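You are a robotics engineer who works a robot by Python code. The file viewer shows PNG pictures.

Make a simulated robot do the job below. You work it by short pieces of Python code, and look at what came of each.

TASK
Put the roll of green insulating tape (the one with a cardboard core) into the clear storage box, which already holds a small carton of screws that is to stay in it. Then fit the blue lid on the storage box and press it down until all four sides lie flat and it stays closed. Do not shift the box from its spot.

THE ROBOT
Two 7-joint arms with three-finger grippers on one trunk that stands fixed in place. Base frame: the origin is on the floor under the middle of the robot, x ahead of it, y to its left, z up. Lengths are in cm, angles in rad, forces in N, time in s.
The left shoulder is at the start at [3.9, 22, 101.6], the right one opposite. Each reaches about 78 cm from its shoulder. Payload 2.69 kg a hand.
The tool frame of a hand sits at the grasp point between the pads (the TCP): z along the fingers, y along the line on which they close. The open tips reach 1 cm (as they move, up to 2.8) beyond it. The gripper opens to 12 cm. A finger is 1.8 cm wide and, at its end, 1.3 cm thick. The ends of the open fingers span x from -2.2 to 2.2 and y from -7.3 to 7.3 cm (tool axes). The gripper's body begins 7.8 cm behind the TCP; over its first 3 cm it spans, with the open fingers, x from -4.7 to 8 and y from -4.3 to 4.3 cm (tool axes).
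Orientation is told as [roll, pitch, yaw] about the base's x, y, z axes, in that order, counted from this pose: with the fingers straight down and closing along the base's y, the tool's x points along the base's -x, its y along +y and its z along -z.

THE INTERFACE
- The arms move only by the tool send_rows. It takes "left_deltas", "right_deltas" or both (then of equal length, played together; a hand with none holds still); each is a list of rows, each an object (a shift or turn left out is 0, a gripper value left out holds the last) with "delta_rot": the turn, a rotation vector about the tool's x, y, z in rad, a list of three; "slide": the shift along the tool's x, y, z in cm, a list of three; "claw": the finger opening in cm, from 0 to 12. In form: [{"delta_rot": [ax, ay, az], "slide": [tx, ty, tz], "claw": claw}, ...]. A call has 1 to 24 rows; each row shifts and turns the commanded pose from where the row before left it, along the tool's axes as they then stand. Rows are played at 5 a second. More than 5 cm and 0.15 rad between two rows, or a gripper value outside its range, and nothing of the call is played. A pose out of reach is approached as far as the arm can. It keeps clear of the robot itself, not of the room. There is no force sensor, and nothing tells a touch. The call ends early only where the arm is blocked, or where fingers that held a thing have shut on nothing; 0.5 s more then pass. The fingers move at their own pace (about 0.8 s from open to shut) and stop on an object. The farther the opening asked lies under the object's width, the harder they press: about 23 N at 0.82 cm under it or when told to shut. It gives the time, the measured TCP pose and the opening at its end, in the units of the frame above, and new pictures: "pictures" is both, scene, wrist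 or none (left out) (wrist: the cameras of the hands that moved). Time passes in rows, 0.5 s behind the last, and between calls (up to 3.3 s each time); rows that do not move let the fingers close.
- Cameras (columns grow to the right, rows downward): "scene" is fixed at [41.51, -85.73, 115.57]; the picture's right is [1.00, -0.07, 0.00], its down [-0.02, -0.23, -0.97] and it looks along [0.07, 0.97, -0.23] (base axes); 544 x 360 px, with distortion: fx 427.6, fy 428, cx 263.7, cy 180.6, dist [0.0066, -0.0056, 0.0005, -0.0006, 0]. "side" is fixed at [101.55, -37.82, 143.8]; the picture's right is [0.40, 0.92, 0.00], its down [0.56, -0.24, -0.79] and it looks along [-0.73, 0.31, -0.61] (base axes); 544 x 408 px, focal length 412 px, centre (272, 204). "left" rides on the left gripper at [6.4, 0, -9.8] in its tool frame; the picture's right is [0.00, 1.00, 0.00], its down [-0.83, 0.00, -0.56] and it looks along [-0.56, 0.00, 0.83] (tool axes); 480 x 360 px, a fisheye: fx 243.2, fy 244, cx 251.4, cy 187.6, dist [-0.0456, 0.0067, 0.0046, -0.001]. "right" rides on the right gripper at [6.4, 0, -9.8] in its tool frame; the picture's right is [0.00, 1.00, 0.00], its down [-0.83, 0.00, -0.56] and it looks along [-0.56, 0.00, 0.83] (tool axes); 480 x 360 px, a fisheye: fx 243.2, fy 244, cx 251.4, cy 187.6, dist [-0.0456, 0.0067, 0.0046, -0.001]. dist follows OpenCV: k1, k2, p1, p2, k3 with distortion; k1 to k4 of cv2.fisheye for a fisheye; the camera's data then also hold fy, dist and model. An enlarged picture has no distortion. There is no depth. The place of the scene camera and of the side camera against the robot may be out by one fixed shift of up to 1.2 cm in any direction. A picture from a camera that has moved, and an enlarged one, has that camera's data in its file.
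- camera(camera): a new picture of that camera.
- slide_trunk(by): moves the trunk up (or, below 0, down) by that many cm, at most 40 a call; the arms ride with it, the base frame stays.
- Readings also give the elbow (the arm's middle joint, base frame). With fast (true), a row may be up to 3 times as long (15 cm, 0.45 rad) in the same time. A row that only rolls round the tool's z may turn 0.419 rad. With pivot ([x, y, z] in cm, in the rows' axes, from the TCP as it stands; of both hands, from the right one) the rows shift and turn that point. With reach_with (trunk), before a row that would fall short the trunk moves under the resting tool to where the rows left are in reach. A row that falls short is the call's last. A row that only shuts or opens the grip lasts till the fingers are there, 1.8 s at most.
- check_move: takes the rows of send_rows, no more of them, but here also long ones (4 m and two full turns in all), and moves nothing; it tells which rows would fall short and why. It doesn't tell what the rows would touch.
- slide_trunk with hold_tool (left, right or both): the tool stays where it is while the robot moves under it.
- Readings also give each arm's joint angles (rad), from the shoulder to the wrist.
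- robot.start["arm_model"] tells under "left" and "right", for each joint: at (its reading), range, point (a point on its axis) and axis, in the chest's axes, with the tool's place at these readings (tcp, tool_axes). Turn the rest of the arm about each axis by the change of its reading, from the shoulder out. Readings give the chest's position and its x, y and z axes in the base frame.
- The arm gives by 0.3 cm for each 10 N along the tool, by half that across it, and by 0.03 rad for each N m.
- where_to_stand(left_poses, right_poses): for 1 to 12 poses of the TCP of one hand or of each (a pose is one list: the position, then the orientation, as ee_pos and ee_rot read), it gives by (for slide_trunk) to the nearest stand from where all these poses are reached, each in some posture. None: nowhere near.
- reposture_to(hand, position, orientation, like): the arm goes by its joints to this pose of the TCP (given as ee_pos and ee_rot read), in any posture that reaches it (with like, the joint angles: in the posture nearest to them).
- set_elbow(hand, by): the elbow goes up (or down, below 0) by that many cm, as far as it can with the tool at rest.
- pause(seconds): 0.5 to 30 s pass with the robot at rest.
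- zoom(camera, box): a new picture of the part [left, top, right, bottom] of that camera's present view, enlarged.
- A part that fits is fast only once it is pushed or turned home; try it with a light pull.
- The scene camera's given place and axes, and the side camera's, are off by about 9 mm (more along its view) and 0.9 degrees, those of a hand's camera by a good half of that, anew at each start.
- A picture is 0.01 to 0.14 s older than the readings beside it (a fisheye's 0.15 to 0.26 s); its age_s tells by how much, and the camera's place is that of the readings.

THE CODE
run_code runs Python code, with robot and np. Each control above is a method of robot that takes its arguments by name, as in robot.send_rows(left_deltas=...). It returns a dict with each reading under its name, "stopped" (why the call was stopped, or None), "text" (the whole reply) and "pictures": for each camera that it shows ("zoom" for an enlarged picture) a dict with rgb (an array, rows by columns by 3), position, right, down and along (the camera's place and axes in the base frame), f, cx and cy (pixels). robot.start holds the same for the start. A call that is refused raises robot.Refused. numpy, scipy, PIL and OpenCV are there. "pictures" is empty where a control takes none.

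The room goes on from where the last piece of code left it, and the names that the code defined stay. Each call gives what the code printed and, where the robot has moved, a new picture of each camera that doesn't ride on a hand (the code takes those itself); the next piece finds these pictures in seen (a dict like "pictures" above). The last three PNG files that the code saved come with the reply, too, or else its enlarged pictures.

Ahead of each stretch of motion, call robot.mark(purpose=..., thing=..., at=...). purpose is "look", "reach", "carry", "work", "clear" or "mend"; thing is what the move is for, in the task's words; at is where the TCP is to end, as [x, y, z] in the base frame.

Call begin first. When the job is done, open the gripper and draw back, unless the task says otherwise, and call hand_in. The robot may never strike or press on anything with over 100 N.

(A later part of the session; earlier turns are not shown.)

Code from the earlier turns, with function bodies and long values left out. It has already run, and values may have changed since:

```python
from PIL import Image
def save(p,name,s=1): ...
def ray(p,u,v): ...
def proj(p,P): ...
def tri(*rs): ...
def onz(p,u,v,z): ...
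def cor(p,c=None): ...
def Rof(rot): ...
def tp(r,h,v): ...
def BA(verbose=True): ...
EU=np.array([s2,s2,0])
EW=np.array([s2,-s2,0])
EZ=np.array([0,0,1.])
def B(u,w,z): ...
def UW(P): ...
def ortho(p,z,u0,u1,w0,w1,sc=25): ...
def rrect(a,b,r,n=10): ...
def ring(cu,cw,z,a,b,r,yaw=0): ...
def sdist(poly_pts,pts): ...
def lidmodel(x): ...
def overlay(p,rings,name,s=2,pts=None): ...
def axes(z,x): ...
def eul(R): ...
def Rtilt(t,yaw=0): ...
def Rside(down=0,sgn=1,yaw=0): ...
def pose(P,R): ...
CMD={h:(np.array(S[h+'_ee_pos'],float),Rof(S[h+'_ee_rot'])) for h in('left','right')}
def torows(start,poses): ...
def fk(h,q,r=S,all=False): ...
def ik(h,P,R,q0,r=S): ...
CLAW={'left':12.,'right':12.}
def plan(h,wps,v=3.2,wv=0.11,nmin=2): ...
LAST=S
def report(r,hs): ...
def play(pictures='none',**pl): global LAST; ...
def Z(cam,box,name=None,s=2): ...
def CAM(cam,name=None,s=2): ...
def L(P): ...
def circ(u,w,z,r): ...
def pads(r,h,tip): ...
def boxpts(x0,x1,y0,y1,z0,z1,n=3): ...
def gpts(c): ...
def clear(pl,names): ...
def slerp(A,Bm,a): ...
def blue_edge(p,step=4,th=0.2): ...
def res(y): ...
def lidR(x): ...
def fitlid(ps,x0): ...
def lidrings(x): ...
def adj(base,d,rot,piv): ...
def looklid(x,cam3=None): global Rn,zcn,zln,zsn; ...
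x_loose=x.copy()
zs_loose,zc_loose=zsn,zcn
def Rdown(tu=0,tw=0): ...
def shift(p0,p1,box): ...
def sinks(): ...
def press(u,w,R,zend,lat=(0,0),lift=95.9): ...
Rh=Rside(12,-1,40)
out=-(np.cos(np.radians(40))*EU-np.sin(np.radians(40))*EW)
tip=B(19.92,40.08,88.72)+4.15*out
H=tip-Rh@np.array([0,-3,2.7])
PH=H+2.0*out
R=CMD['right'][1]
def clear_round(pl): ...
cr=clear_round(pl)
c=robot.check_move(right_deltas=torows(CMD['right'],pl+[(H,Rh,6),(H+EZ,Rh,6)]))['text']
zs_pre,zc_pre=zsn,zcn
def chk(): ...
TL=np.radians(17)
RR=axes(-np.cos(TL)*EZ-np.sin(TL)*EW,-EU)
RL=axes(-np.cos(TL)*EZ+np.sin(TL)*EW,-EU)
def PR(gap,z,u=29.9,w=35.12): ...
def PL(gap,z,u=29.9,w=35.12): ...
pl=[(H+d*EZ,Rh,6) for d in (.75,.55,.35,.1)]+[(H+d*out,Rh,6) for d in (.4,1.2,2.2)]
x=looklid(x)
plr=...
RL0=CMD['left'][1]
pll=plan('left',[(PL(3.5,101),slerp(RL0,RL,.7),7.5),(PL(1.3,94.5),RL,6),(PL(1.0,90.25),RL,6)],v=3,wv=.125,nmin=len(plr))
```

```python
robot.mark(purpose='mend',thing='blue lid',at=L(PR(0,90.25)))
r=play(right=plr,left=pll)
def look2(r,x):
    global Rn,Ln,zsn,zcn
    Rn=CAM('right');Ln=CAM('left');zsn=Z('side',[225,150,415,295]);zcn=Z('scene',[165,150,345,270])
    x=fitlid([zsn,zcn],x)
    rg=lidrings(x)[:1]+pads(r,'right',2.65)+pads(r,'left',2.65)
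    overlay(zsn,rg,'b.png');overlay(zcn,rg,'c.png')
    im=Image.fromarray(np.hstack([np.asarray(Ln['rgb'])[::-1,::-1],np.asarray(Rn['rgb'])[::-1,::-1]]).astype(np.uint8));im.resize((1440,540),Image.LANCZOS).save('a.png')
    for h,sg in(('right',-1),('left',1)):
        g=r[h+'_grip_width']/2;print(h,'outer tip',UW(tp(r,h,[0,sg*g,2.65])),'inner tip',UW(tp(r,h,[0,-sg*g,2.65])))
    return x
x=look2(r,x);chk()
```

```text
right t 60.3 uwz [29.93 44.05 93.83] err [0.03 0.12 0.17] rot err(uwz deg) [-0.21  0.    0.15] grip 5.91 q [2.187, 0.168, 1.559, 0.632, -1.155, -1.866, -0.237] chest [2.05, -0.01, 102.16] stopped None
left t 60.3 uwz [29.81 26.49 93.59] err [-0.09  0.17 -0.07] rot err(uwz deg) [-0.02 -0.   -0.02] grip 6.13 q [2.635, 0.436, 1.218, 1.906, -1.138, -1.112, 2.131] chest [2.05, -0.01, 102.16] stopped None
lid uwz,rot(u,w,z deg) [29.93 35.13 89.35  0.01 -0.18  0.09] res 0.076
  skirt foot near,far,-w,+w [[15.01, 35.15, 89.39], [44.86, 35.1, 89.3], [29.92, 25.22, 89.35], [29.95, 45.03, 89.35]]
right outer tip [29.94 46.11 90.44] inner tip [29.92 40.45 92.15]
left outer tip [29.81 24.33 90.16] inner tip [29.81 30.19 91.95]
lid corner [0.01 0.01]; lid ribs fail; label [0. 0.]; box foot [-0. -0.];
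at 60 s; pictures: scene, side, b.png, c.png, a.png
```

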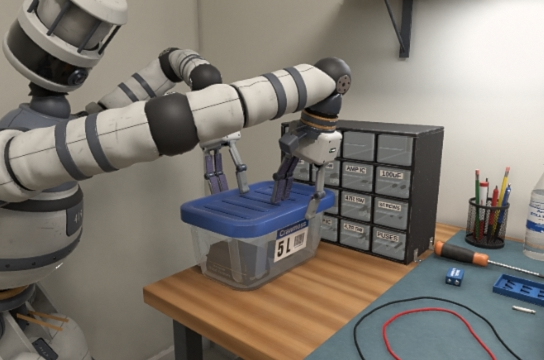

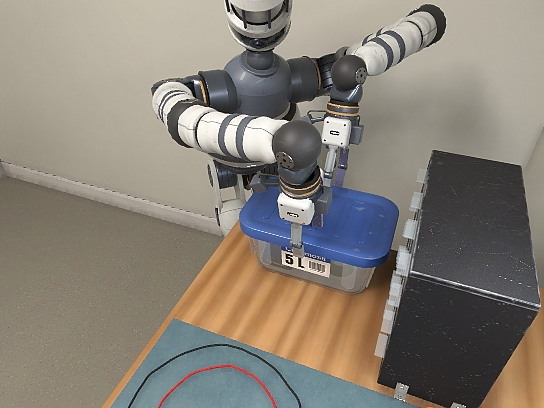

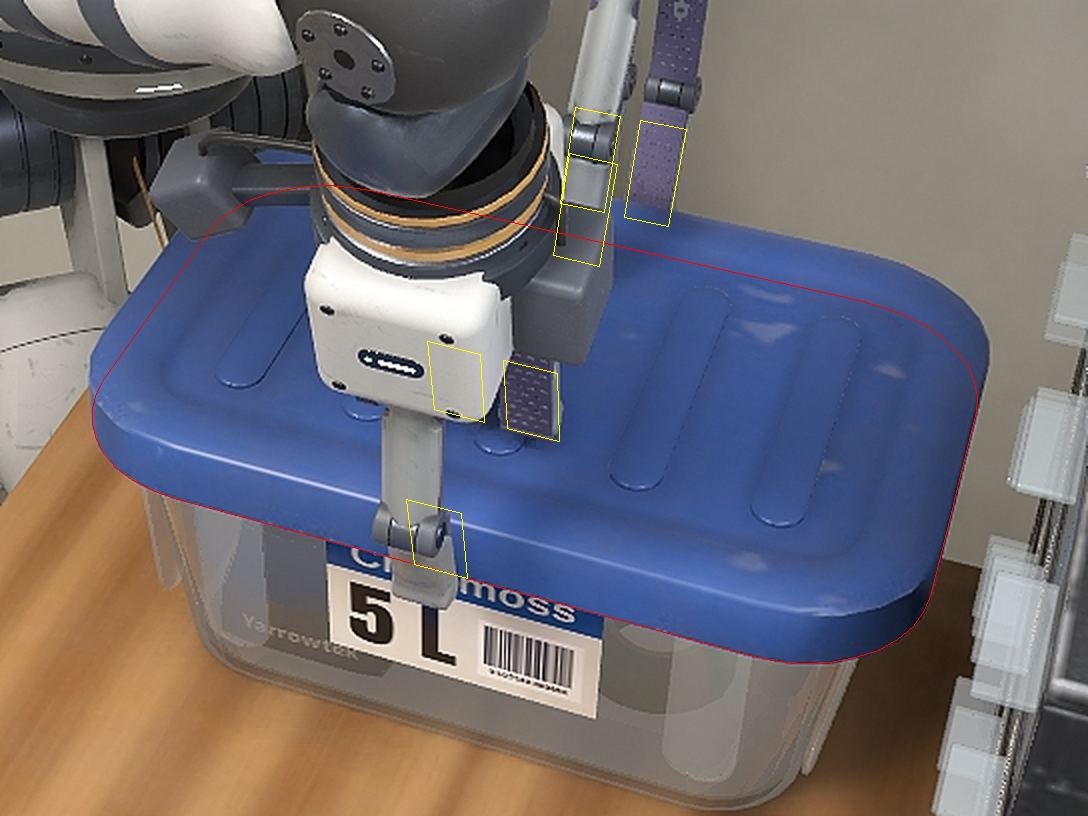

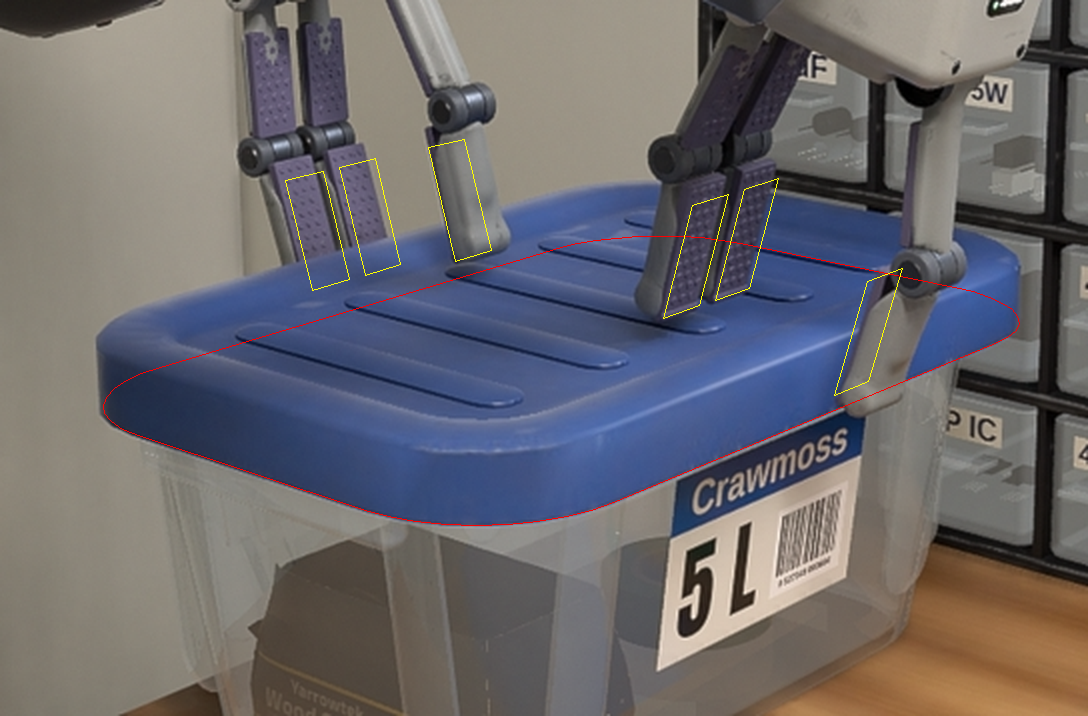

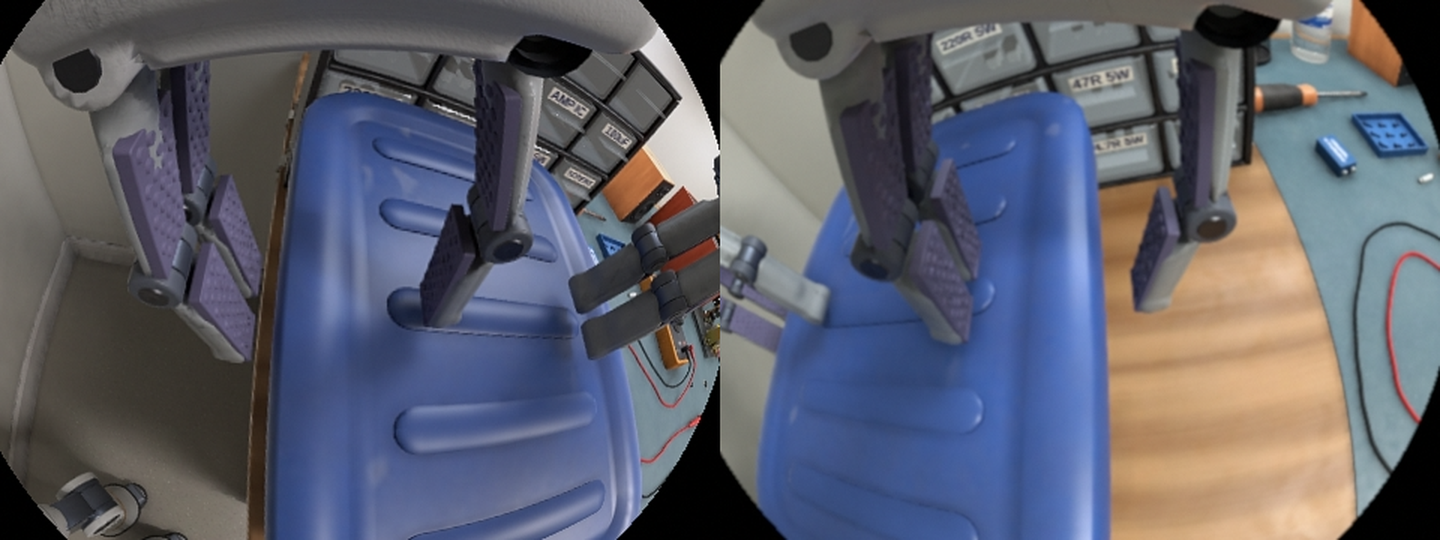

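```python
def both(dr,dl,n,ease=True):
    a=(1-np.cos(np.linspace(0,np.pi,n+1)[1:]))/2 if ease else np.linspace(0,1,n+1)[1:]
    return dict(right=[(CMD['right'][0]+t*B(*dr),CMD['right'][1],CLAW['right']) for t in a],left=[(CMD['left'][0]+t*B(*dl),CMD['left'][1],CLAW['left']) for t in a])
r=play(**both((0,-1.37,-0.15),(0.05,1.3,0.05),5))
x=look2(r,x);chk()
```

```text
right t 61.9 uwz [29.88 42.84 93.65] err [-0.02  0.29  0.14] rot err(uwz deg) [-0.67  0.11 -0.14] grip 6.09 q [2.189, 0.208, 1.56, 0.759, -1.141, -1.829, -0.154] chest [2.02, 0.02, 102.16] stopped None
left t 61.9 uwz [29.9  27.43 93.63] err [-0.05 -0.19 -0.08] rot err(uwz deg) [ 0.9   0.   -0.19] grip 6.16 q [2.62, 0.4, 1.218, 1.845, -1.119, -1.129, 2.1] chest [2.02, 0.02, 102.16] stopped None
lid uwz,rot(u,w,z deg) [29.9  35.23 89.34  0.02 -0.2  -0.18] res 0.096
  skirt foot near,far,-w,+w [[14.97, 35.18, 89.39], [44.82, 35.27, 89.29], [29.93, 25.33, 89.34], [29.87, 45.13, 89.33]]
right outer tip [29.88 45.02 90.25] inner tip [29.89 39.18 91.96]
left outer tip [29.91 25.2  90.23] inner tip [29.89 31.12 91.94]
lid corner [-0.01  0.06]; lid ribs fail; label [-0.02  0.02]; box foot [-0.01  0.02];
at 62 s; pictures: scene, side, b.png, c.png, a.png
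```

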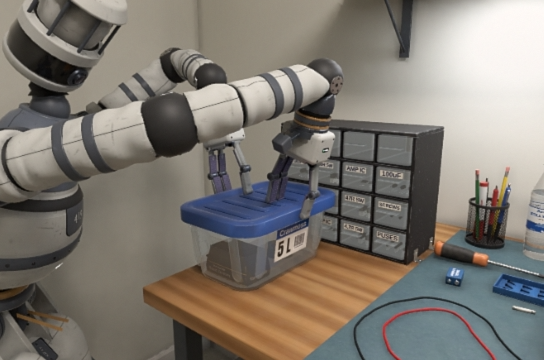

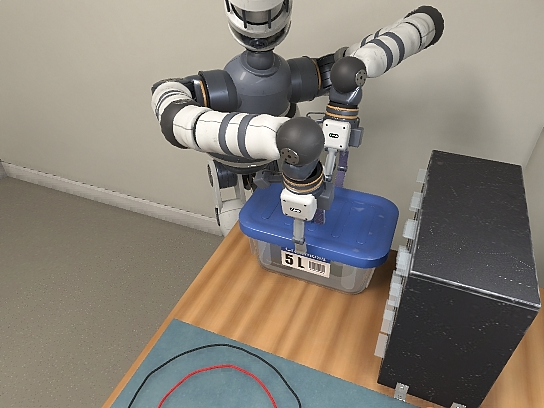

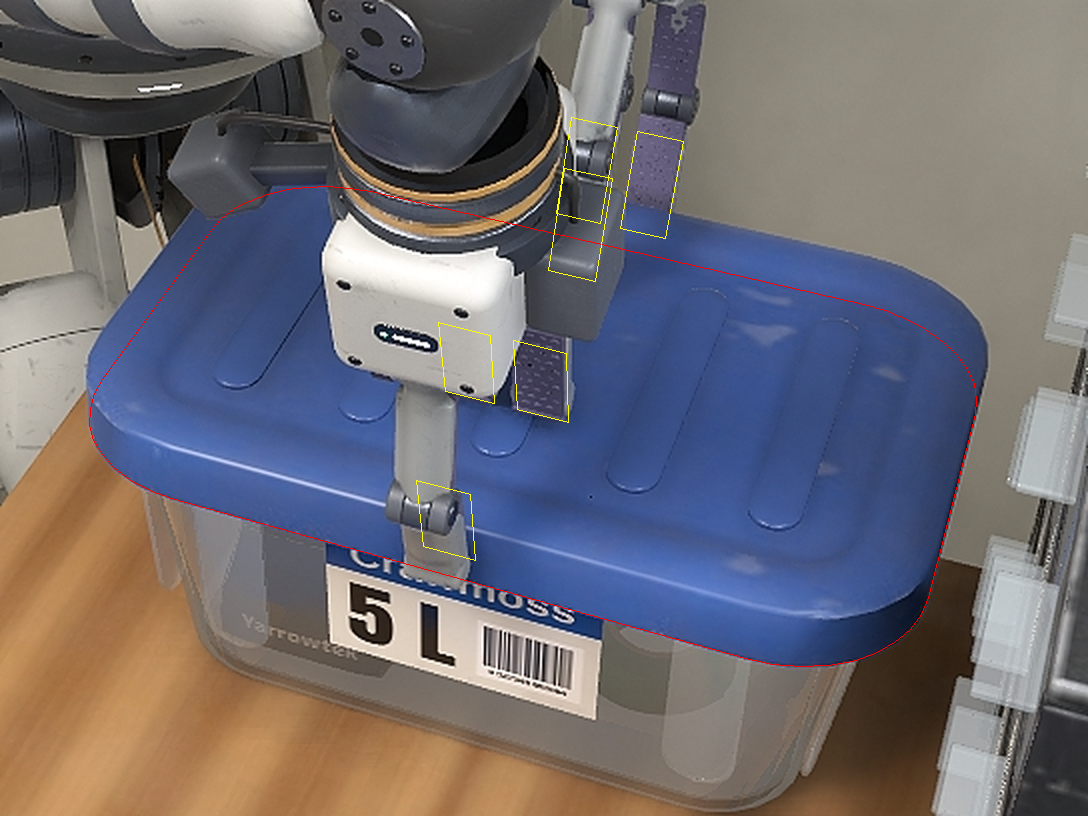

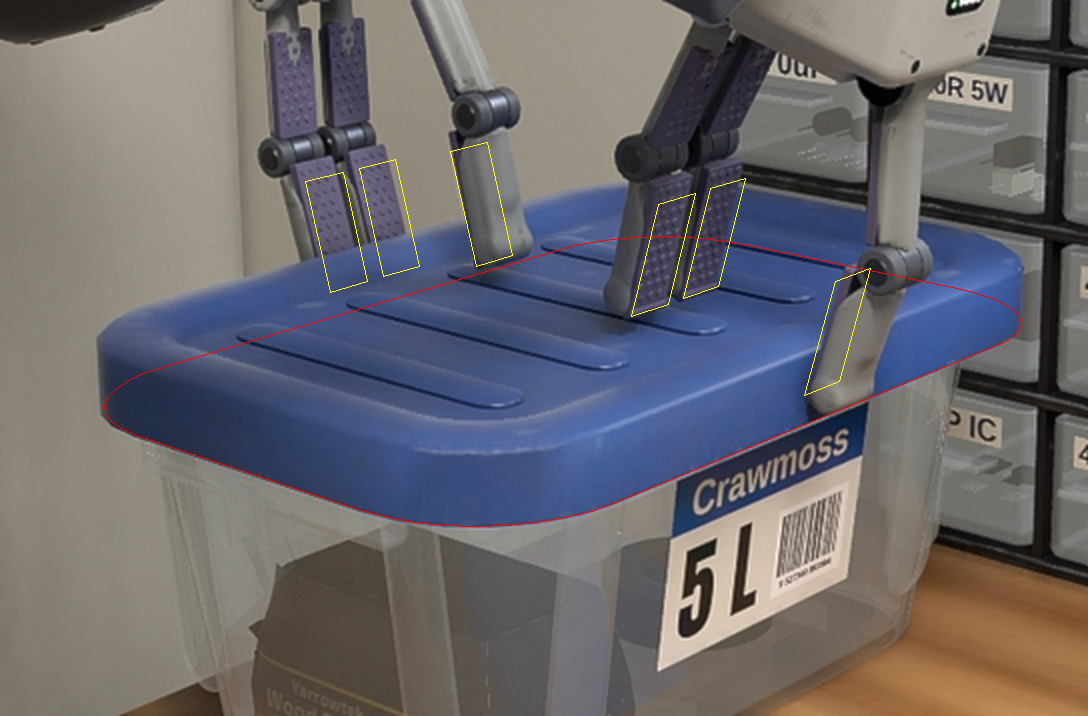

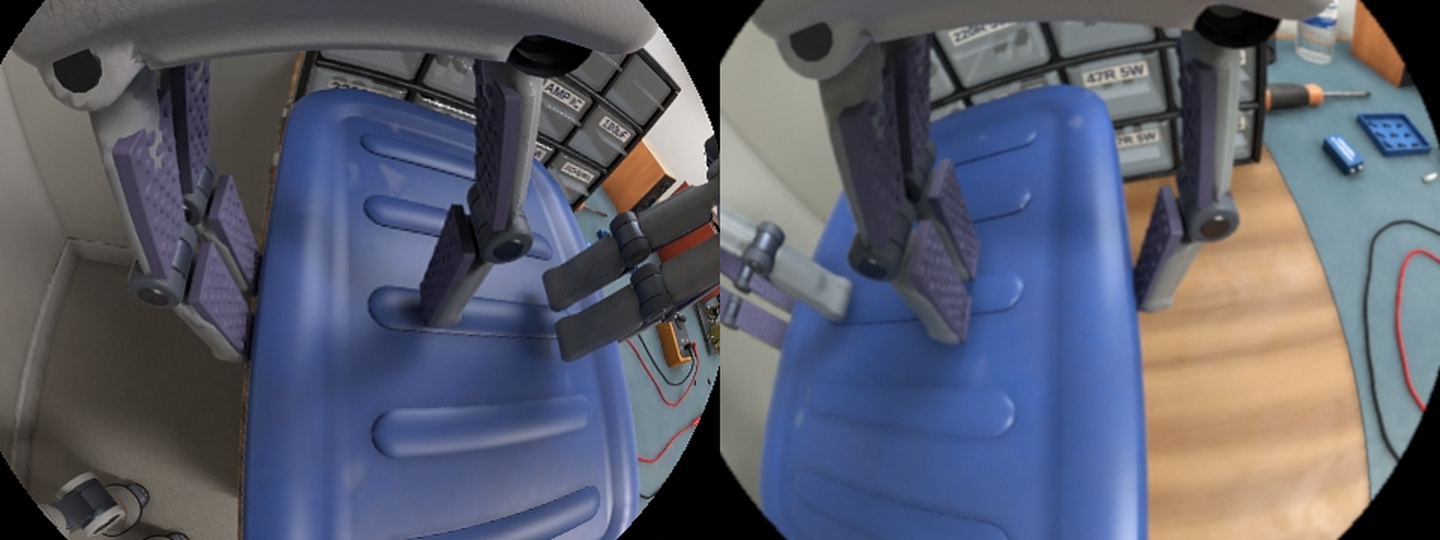

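```python
robot.mark(purpose='mend',thing='blue lid',at=L(CMD['right'][0]+3*EZ))
r=play(**both((0,-0.08,3.0),(0,-0.08,3.0),8))
x=look2(r,x+[0,0,3,0,0,0]);chk()
```

```text
right t 63.9 uwz [29.67 42.89 96.37] err [-0.23  0.42 -0.14] rot err(uwz deg) [-0.73 -0.06 -0.14] grip 6.13 q [2.243, 0.164, 1.553, 0.665, -1.121, -1.89, -0.182] chest [2.05, -0.01, 102.16] stopped None
left t 63.9 uwz [29.84 27.38 96.58] err [-0.11 -0.15 -0.13] rot err(uwz deg) [ 0.79  0.   -0.19] grip 6.14 q [2.665, 0.396, 1.248, 1.794, -1.052, -1.189, 2.058] chest [2.05, -0.01, 102.16] stopped None
lid uwz,rot(u,w,z deg) [29.82 35.27 92.2   0.24 -0.35 -0.24] res 0.054
  skirt foot near,far,-w,+w [[14.9, 35.2, 92.29], [44.75, 35.33, 92.11], [29.86, 25.36, 92.24], [29.78, 45.17, 92.16]]
right outer tip [29.66 45.09 92.97] inner tip [29.68 39.21 94.68]
left outer tip [29.85 25.17 93.18] inner tip [29.83 31.07 94.89]
lid corner [-0.31 -0.86]; lid ribs [1.68 0.25]; label [-0.07  0.06]; box foot [-0.05  0.05];
at 64 s; pictures: scene, side, b.png, c.png, a.png
```

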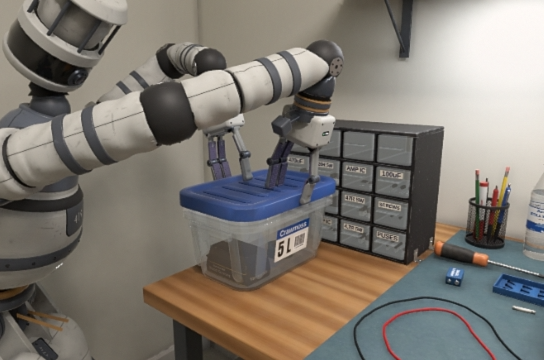

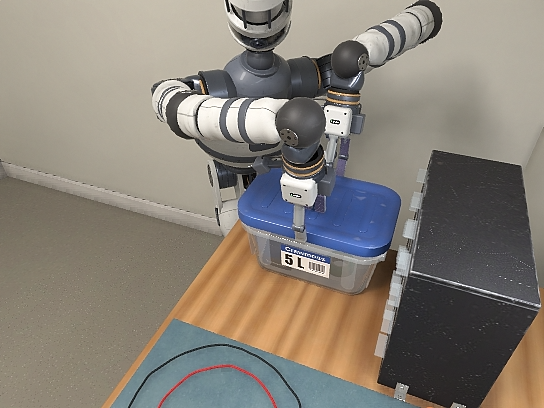

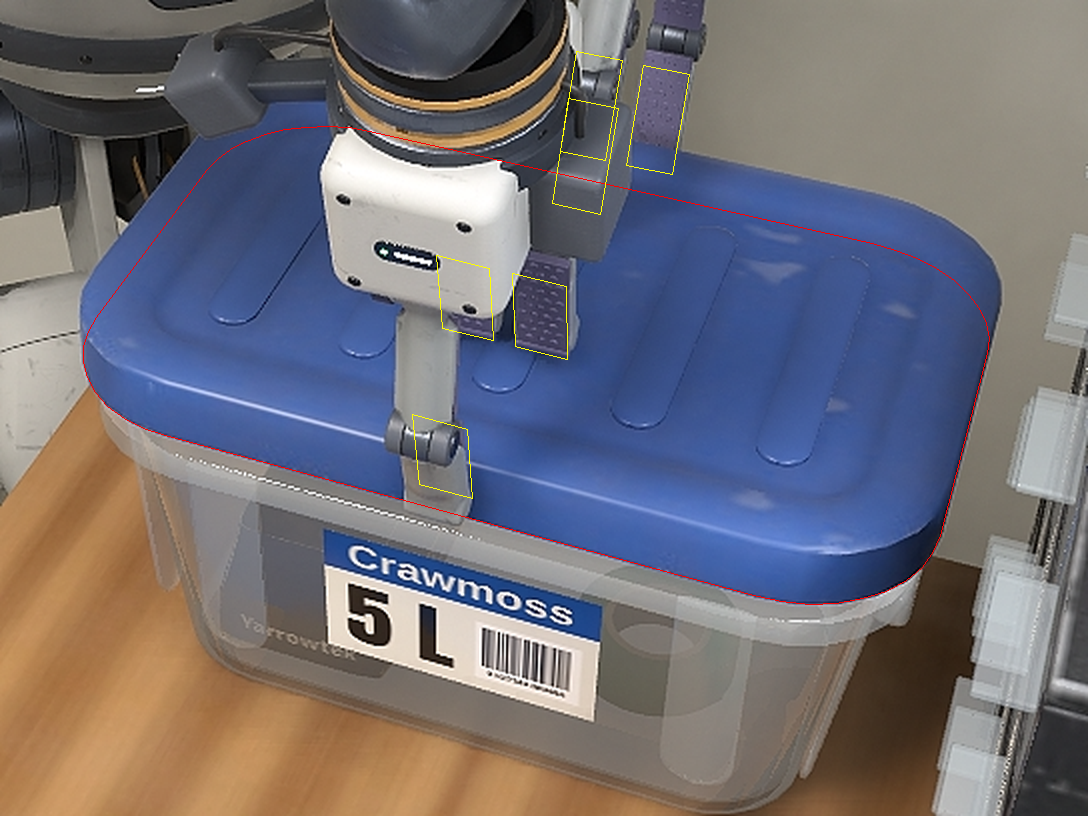

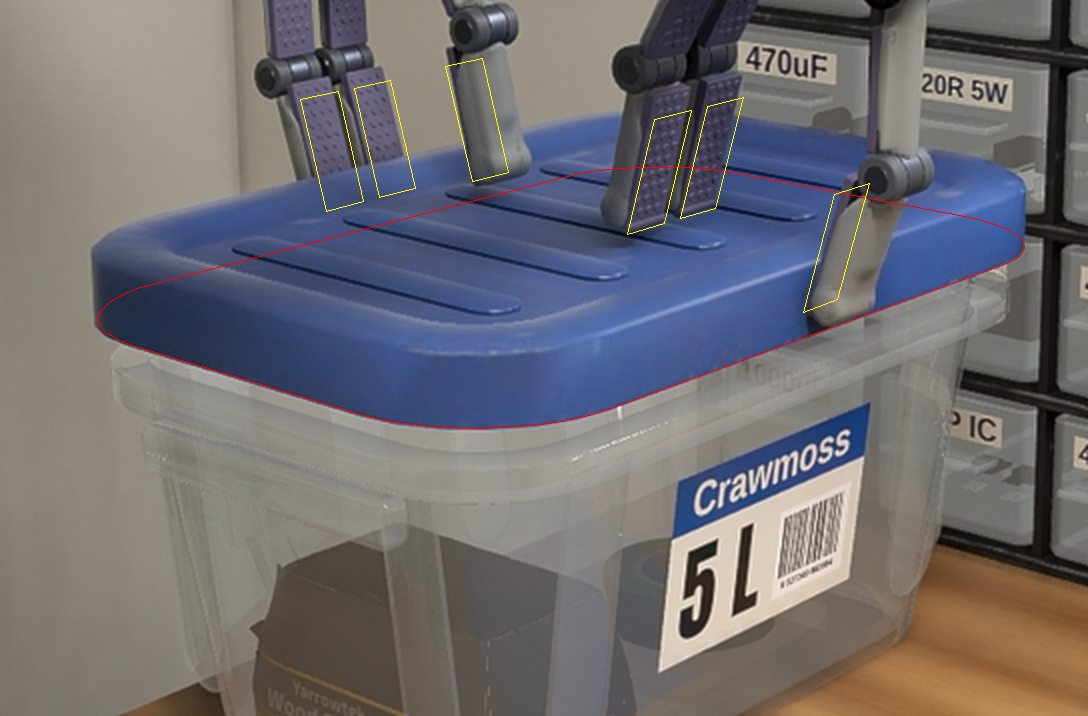

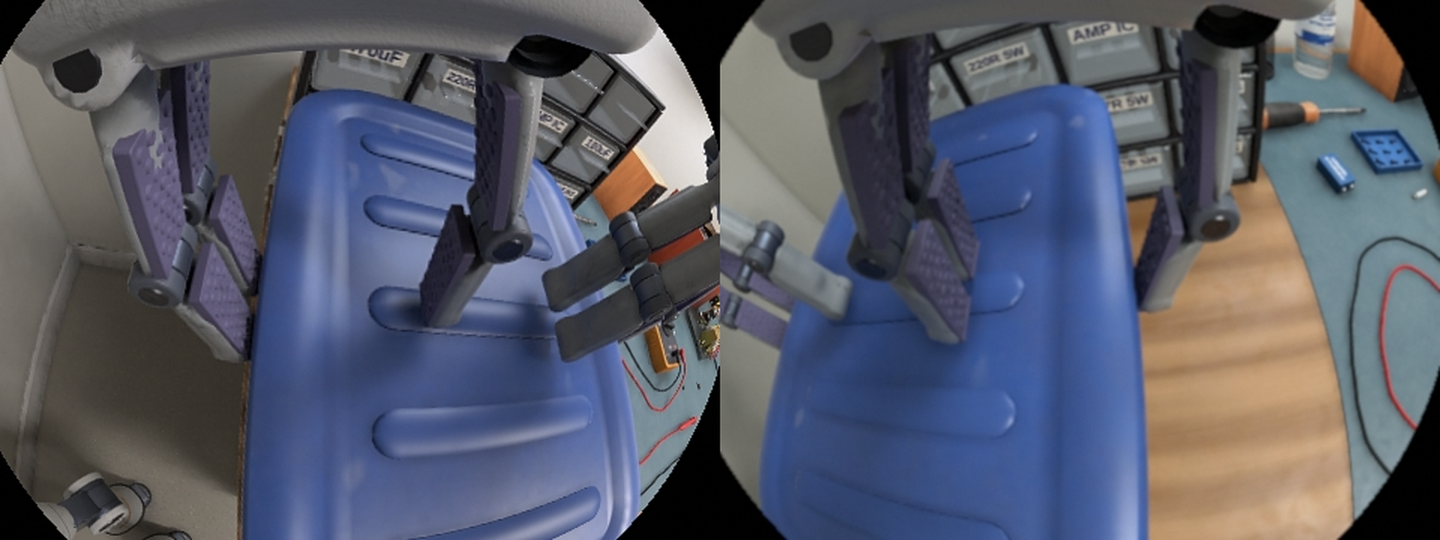

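```python
def d3(pa0,pa1,ba,pb0,pb1,bb,P):
    qa,qb=cor(pa1),cor(pb1);a=proj(qa,P)[0]+shift(pa0,pa1,ba);b=proj(qb,P)[0]+shift(pb0,pb1,bb)
    A=np.zeros((3,3));bv=np.zeros(3)
    for o,d in(ray(qa,*a),ray(qb,*b)):
        M=np.eye(3)-np.outer(d,d);A+=M;bv+=M@o
    return UW(np.linalg.solve(A,bv)-P)
def boxshift():
    print('box shift at "5"',d3(zs_loose,zsn,(335,600,470,680),zc_loose,zcn,(660,540,770,650),B(27,42.9,84)),'at barcode',d3(zs_loose,zsn,(470,620,600,720),zc_loose,zcn,(770,480,860,590),B(32.5,42.9,84)))
boxshift()
robot.mark(purpose='mend',thing='blue lid',at=L(CMD['right'][0]-3*EZ))
r=play(**both((0.03,-0.03,-0.95),(0,-0.03,-1.0),4))
x=look2(r,x-[0,0,1,0,0,0]);boxshift()
```

```text
box shift at "5" [-0.05  0.1   0.  ] at barcode [-0.05  0.12 -0.  ]
right t 65.2 uwz [29.91 42.78 95.48] err [-0.02  0.33 -0.08] rot err(uwz deg) [-0.9   0.11 -0.14] grip 6.13 q [2.234, 0.176, 1.548, 0.691, -1.119, -1.871, -0.175] chest [2.16, -0.03, 102.33] stopped None
left t 65.2 uwz [29.95 27.51 95.48] err [ 0.    0.   -0.23] rot err(uwz deg) [ 0.67  0.12 -0.08] grip 6.14 q [2.648, 0.401, 1.25, 1.815, -1.082, -1.175, 2.08] chest [2.16, -0.03, 102.33] stopped None
lid uwz,rot(u,w,z deg) [29.85 35.29 91.27 -0.23 -0.33  0.05] res 0.053
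  skirt foot near,far,-w,+w [[14.92, 35.3, 91.36], [44.78, 35.27, 91.19], [29.84, 25.39, 91.23], [29.86, 45.19, 91.31]]
right outer tip [29.91 44.99 92.08] inner tip [29.92 39.1  93.78]
left outer tip [29.96 25.31 92.07] inner tip [29.95 31.2  93.8 ]
box shift at "5" [-0.05  0.1   0.  ] at barcode [-0.05  0.12 -0.  ]
at 65 s; pictures: scene, side, b.png, c.png, a.png
```

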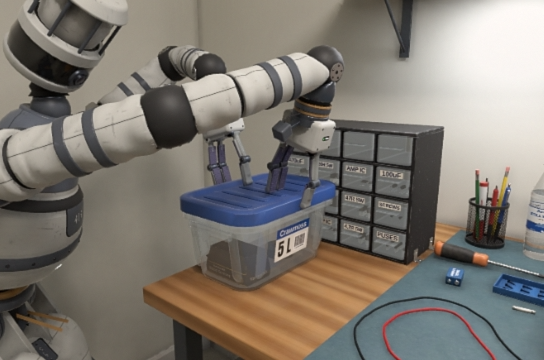

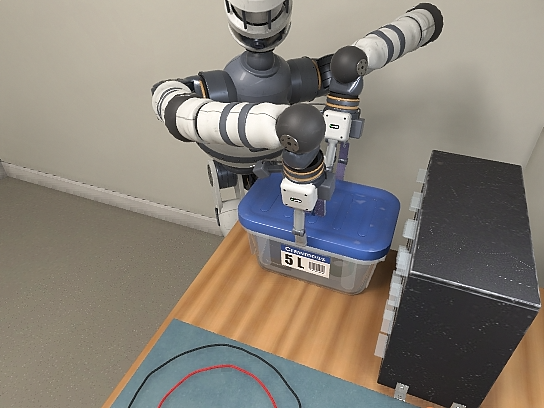

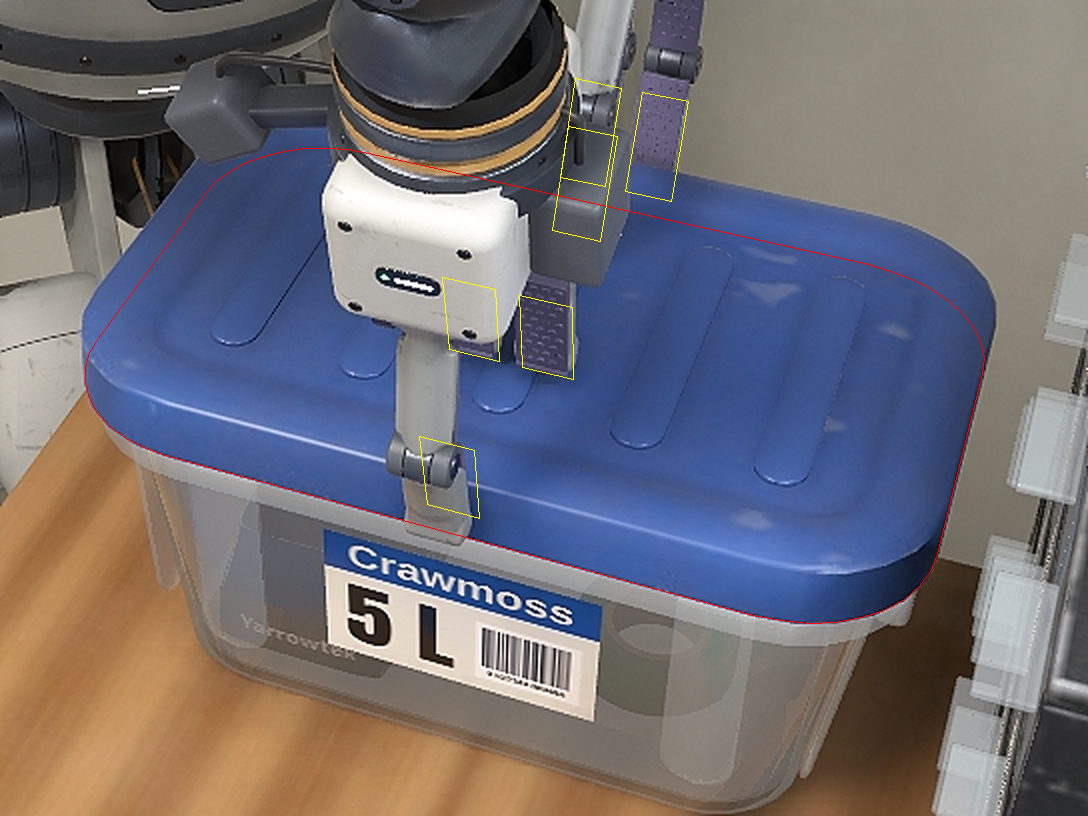

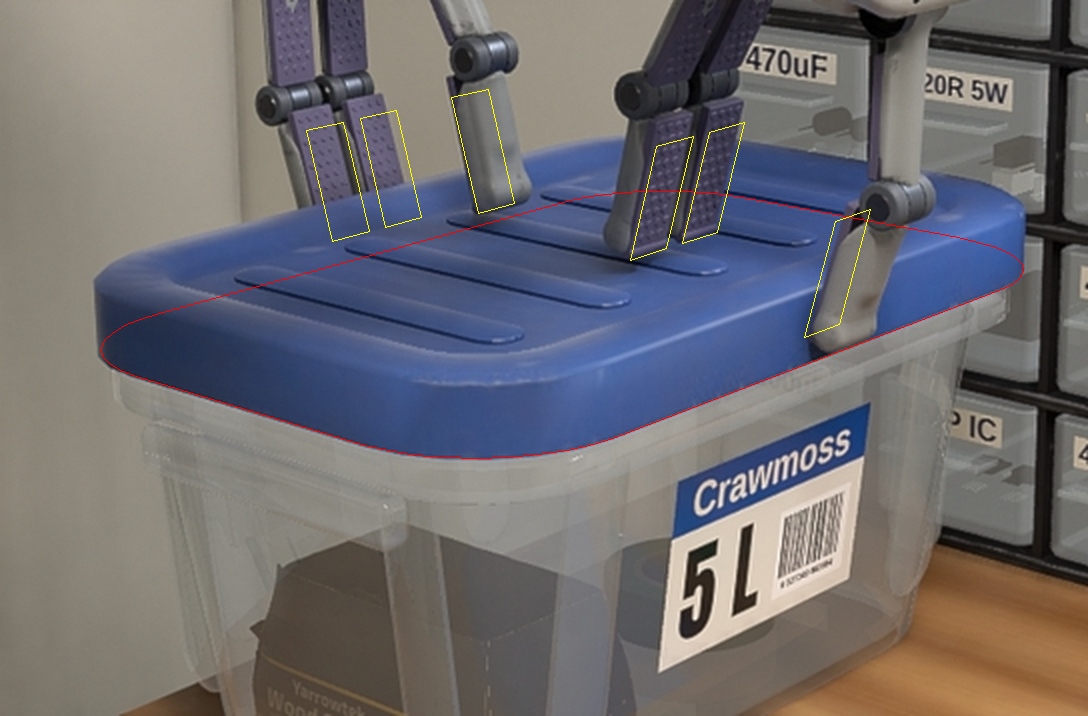

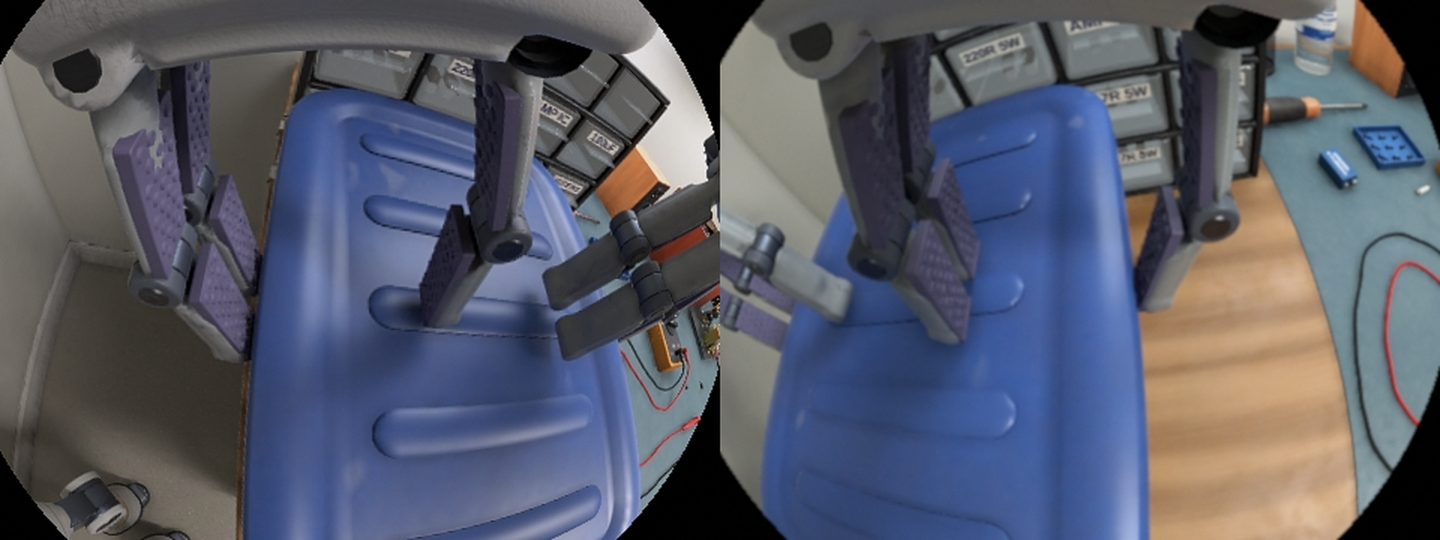

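```python
def seq(ds):
    return {h:[(CMD[h][0]+B(*(d if np.ndim(d)==1 else d[i])),CMD[h][1],CLAW[h]) for d in ds] for i,h in enumerate(('right','left'))}
r=play(**seq([(0,-.07,-.12),(0,-.09,-.3),(0,-.09,-.5),(0,-.09,-.7),(0,-.09,-.9)]))
x=look2(r,x-[0,0,.9,0,0,0]);boxshift()
```

```text
right t 66.6 uwz [29.87 42.88 94.57] err [-0.06  0.52 -0.09] rot err(uwz deg) [-0.79  0.17 -0.25] grip 6.13 q [2.22, 0.195, 1.543, 0.733, -1.117, -1.847, -0.159] chest [2.17, -0.03, 102.33] stopped None
left t 66.6 uwz [29.83 27.37 94.58] err [-0.12 -0.05 -0.23] rot err(uwz deg) [ 0.67  0.06 -0.14] grip 6.14 q [2.639, 0.403, 1.234, 1.831, -1.098, -1.154, 2.087] chest [2.17, -0.03, 102.33] stopped None
lid uwz,rot(u,w,z deg) [29.89 35.27 90.39 -0.14 -0.26 -0.31] res 0.052
  skirt foot near,far,-w,+w [[14.96, 35.19, 90.45], [44.82, 35.35, 90.32], [29.95, 25.37, 90.36], [29.84, 45.17, 90.41]]
right outer tip [29.87 45.08 91.17] inner tip [29.89 39.2  92.88]
left outer tip [29.83 25.16 91.17] inner tip [29.82 31.06 92.9 ]
box shift at "5" [-0.05  0.1   0.  ] at barcode [-0.05  0.12  0.  ]
at 67 s; pictures: scene, side, b.png, c.png, a.png
```

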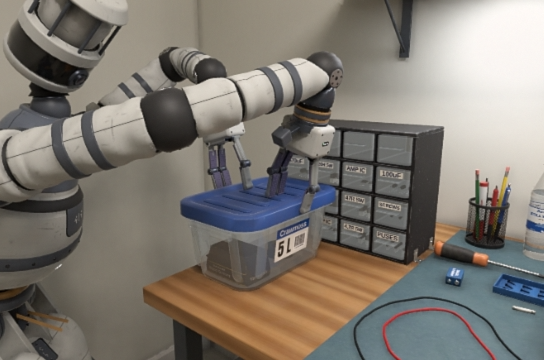

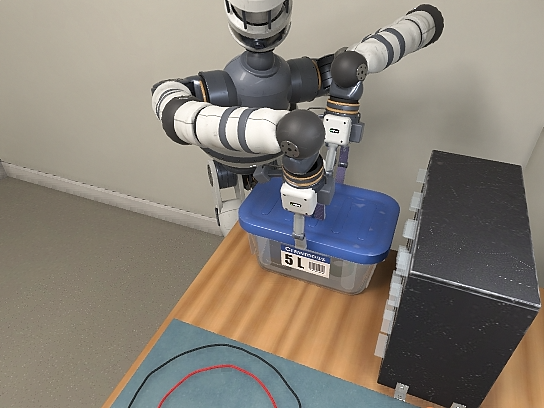

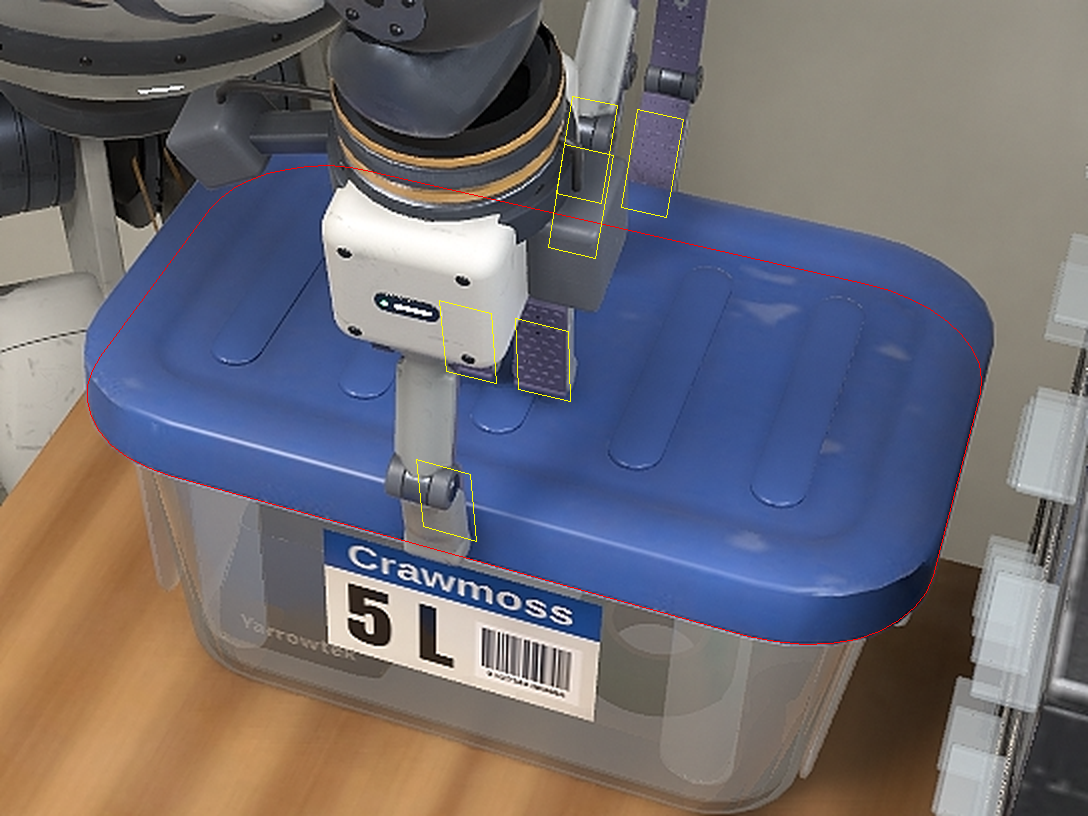

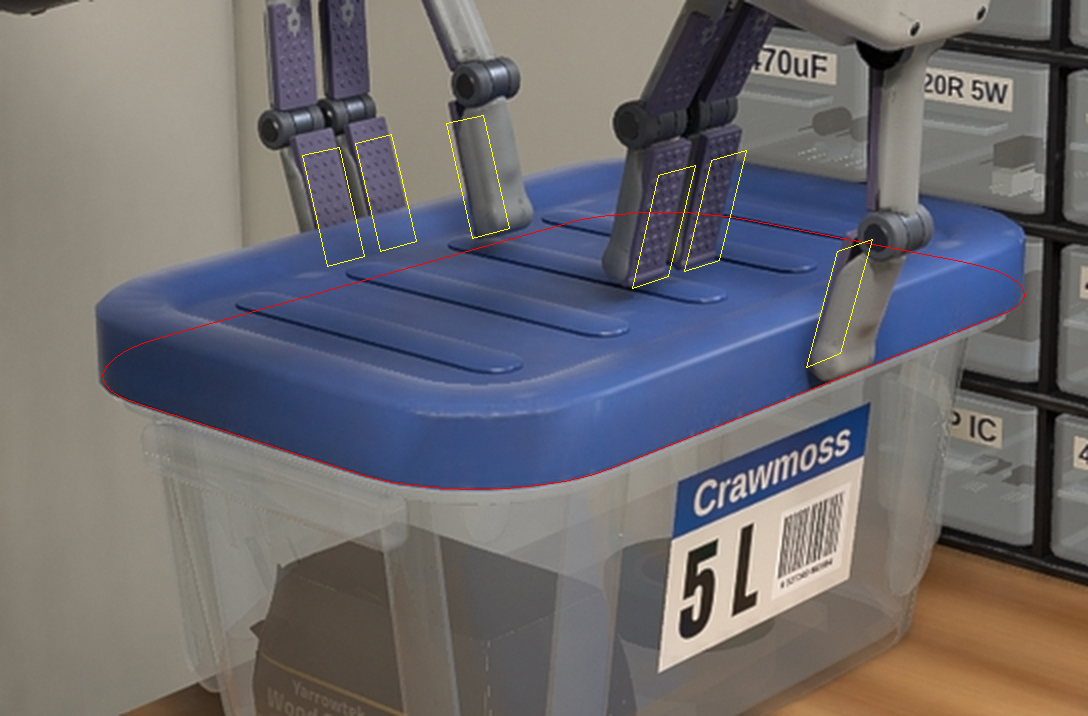

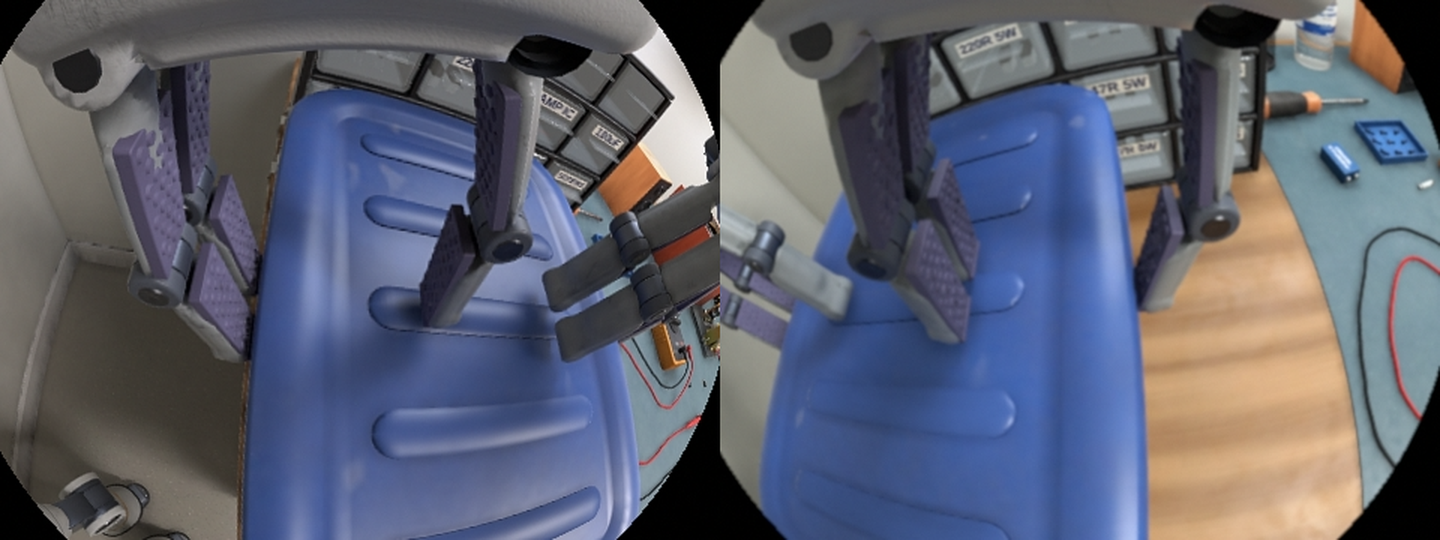

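```python
r=play(**seq([(0,-.02,-.17),(0,-.04,-.34),(0,-.05,-.5),(0,-.05,-.67),(0,-.05,-.84),(0,-.05,-1.0)]))
x=look2(r,x-[0,0,.8,0,0,0]);boxshift()
```

```text
right t 68.1 uwz [29.88 42.7  93.61] err [-0.05  0.4  -0.05] rot err(uwz deg) [-0.79  0.06 -0.2 ] grip 6.13 q [2.206, 0.211, 1.534, 0.773, -1.115, -1.82, -0.147] chest [2.17, -0.04, 102.33] stopped None
left t 68.1 uwz [30.07 27.28 93.76] err [ 0.12 -0.08 -0.05] rot err(uwz deg) [ 0.67  0.12 -0.14] grip 6.1 q [2.634, 0.408, 1.216, 1.859, -1.117, -1.126, 2.105] chest [2.17, -0.04, 102.33] stopped None
lid uwz,rot(u,w,z deg) [29.89 35.13 89.42  0.09 -0.13 -0.14] res 0.104
  skirt foot near,far,-w,+w [[14.96, 35.1, 89.45], [44.81, 35.17, 89.38], [29.91, 25.23, 89.43], [29.86, 45.04, 89.4]]
right outer tip [29.87 44.91 90.21] inner tip [29.89 39.02 91.92]
left outer tip [30.08 25.1  90.36] inner tip [30.06 30.95 92.07]
box shift at "5" [-0.02  0.07 -0.  ] at barcode [-0.02  0.09 -0.  ]
at 68 s; pictures: scene, side, b.png, c.png, a.png
```

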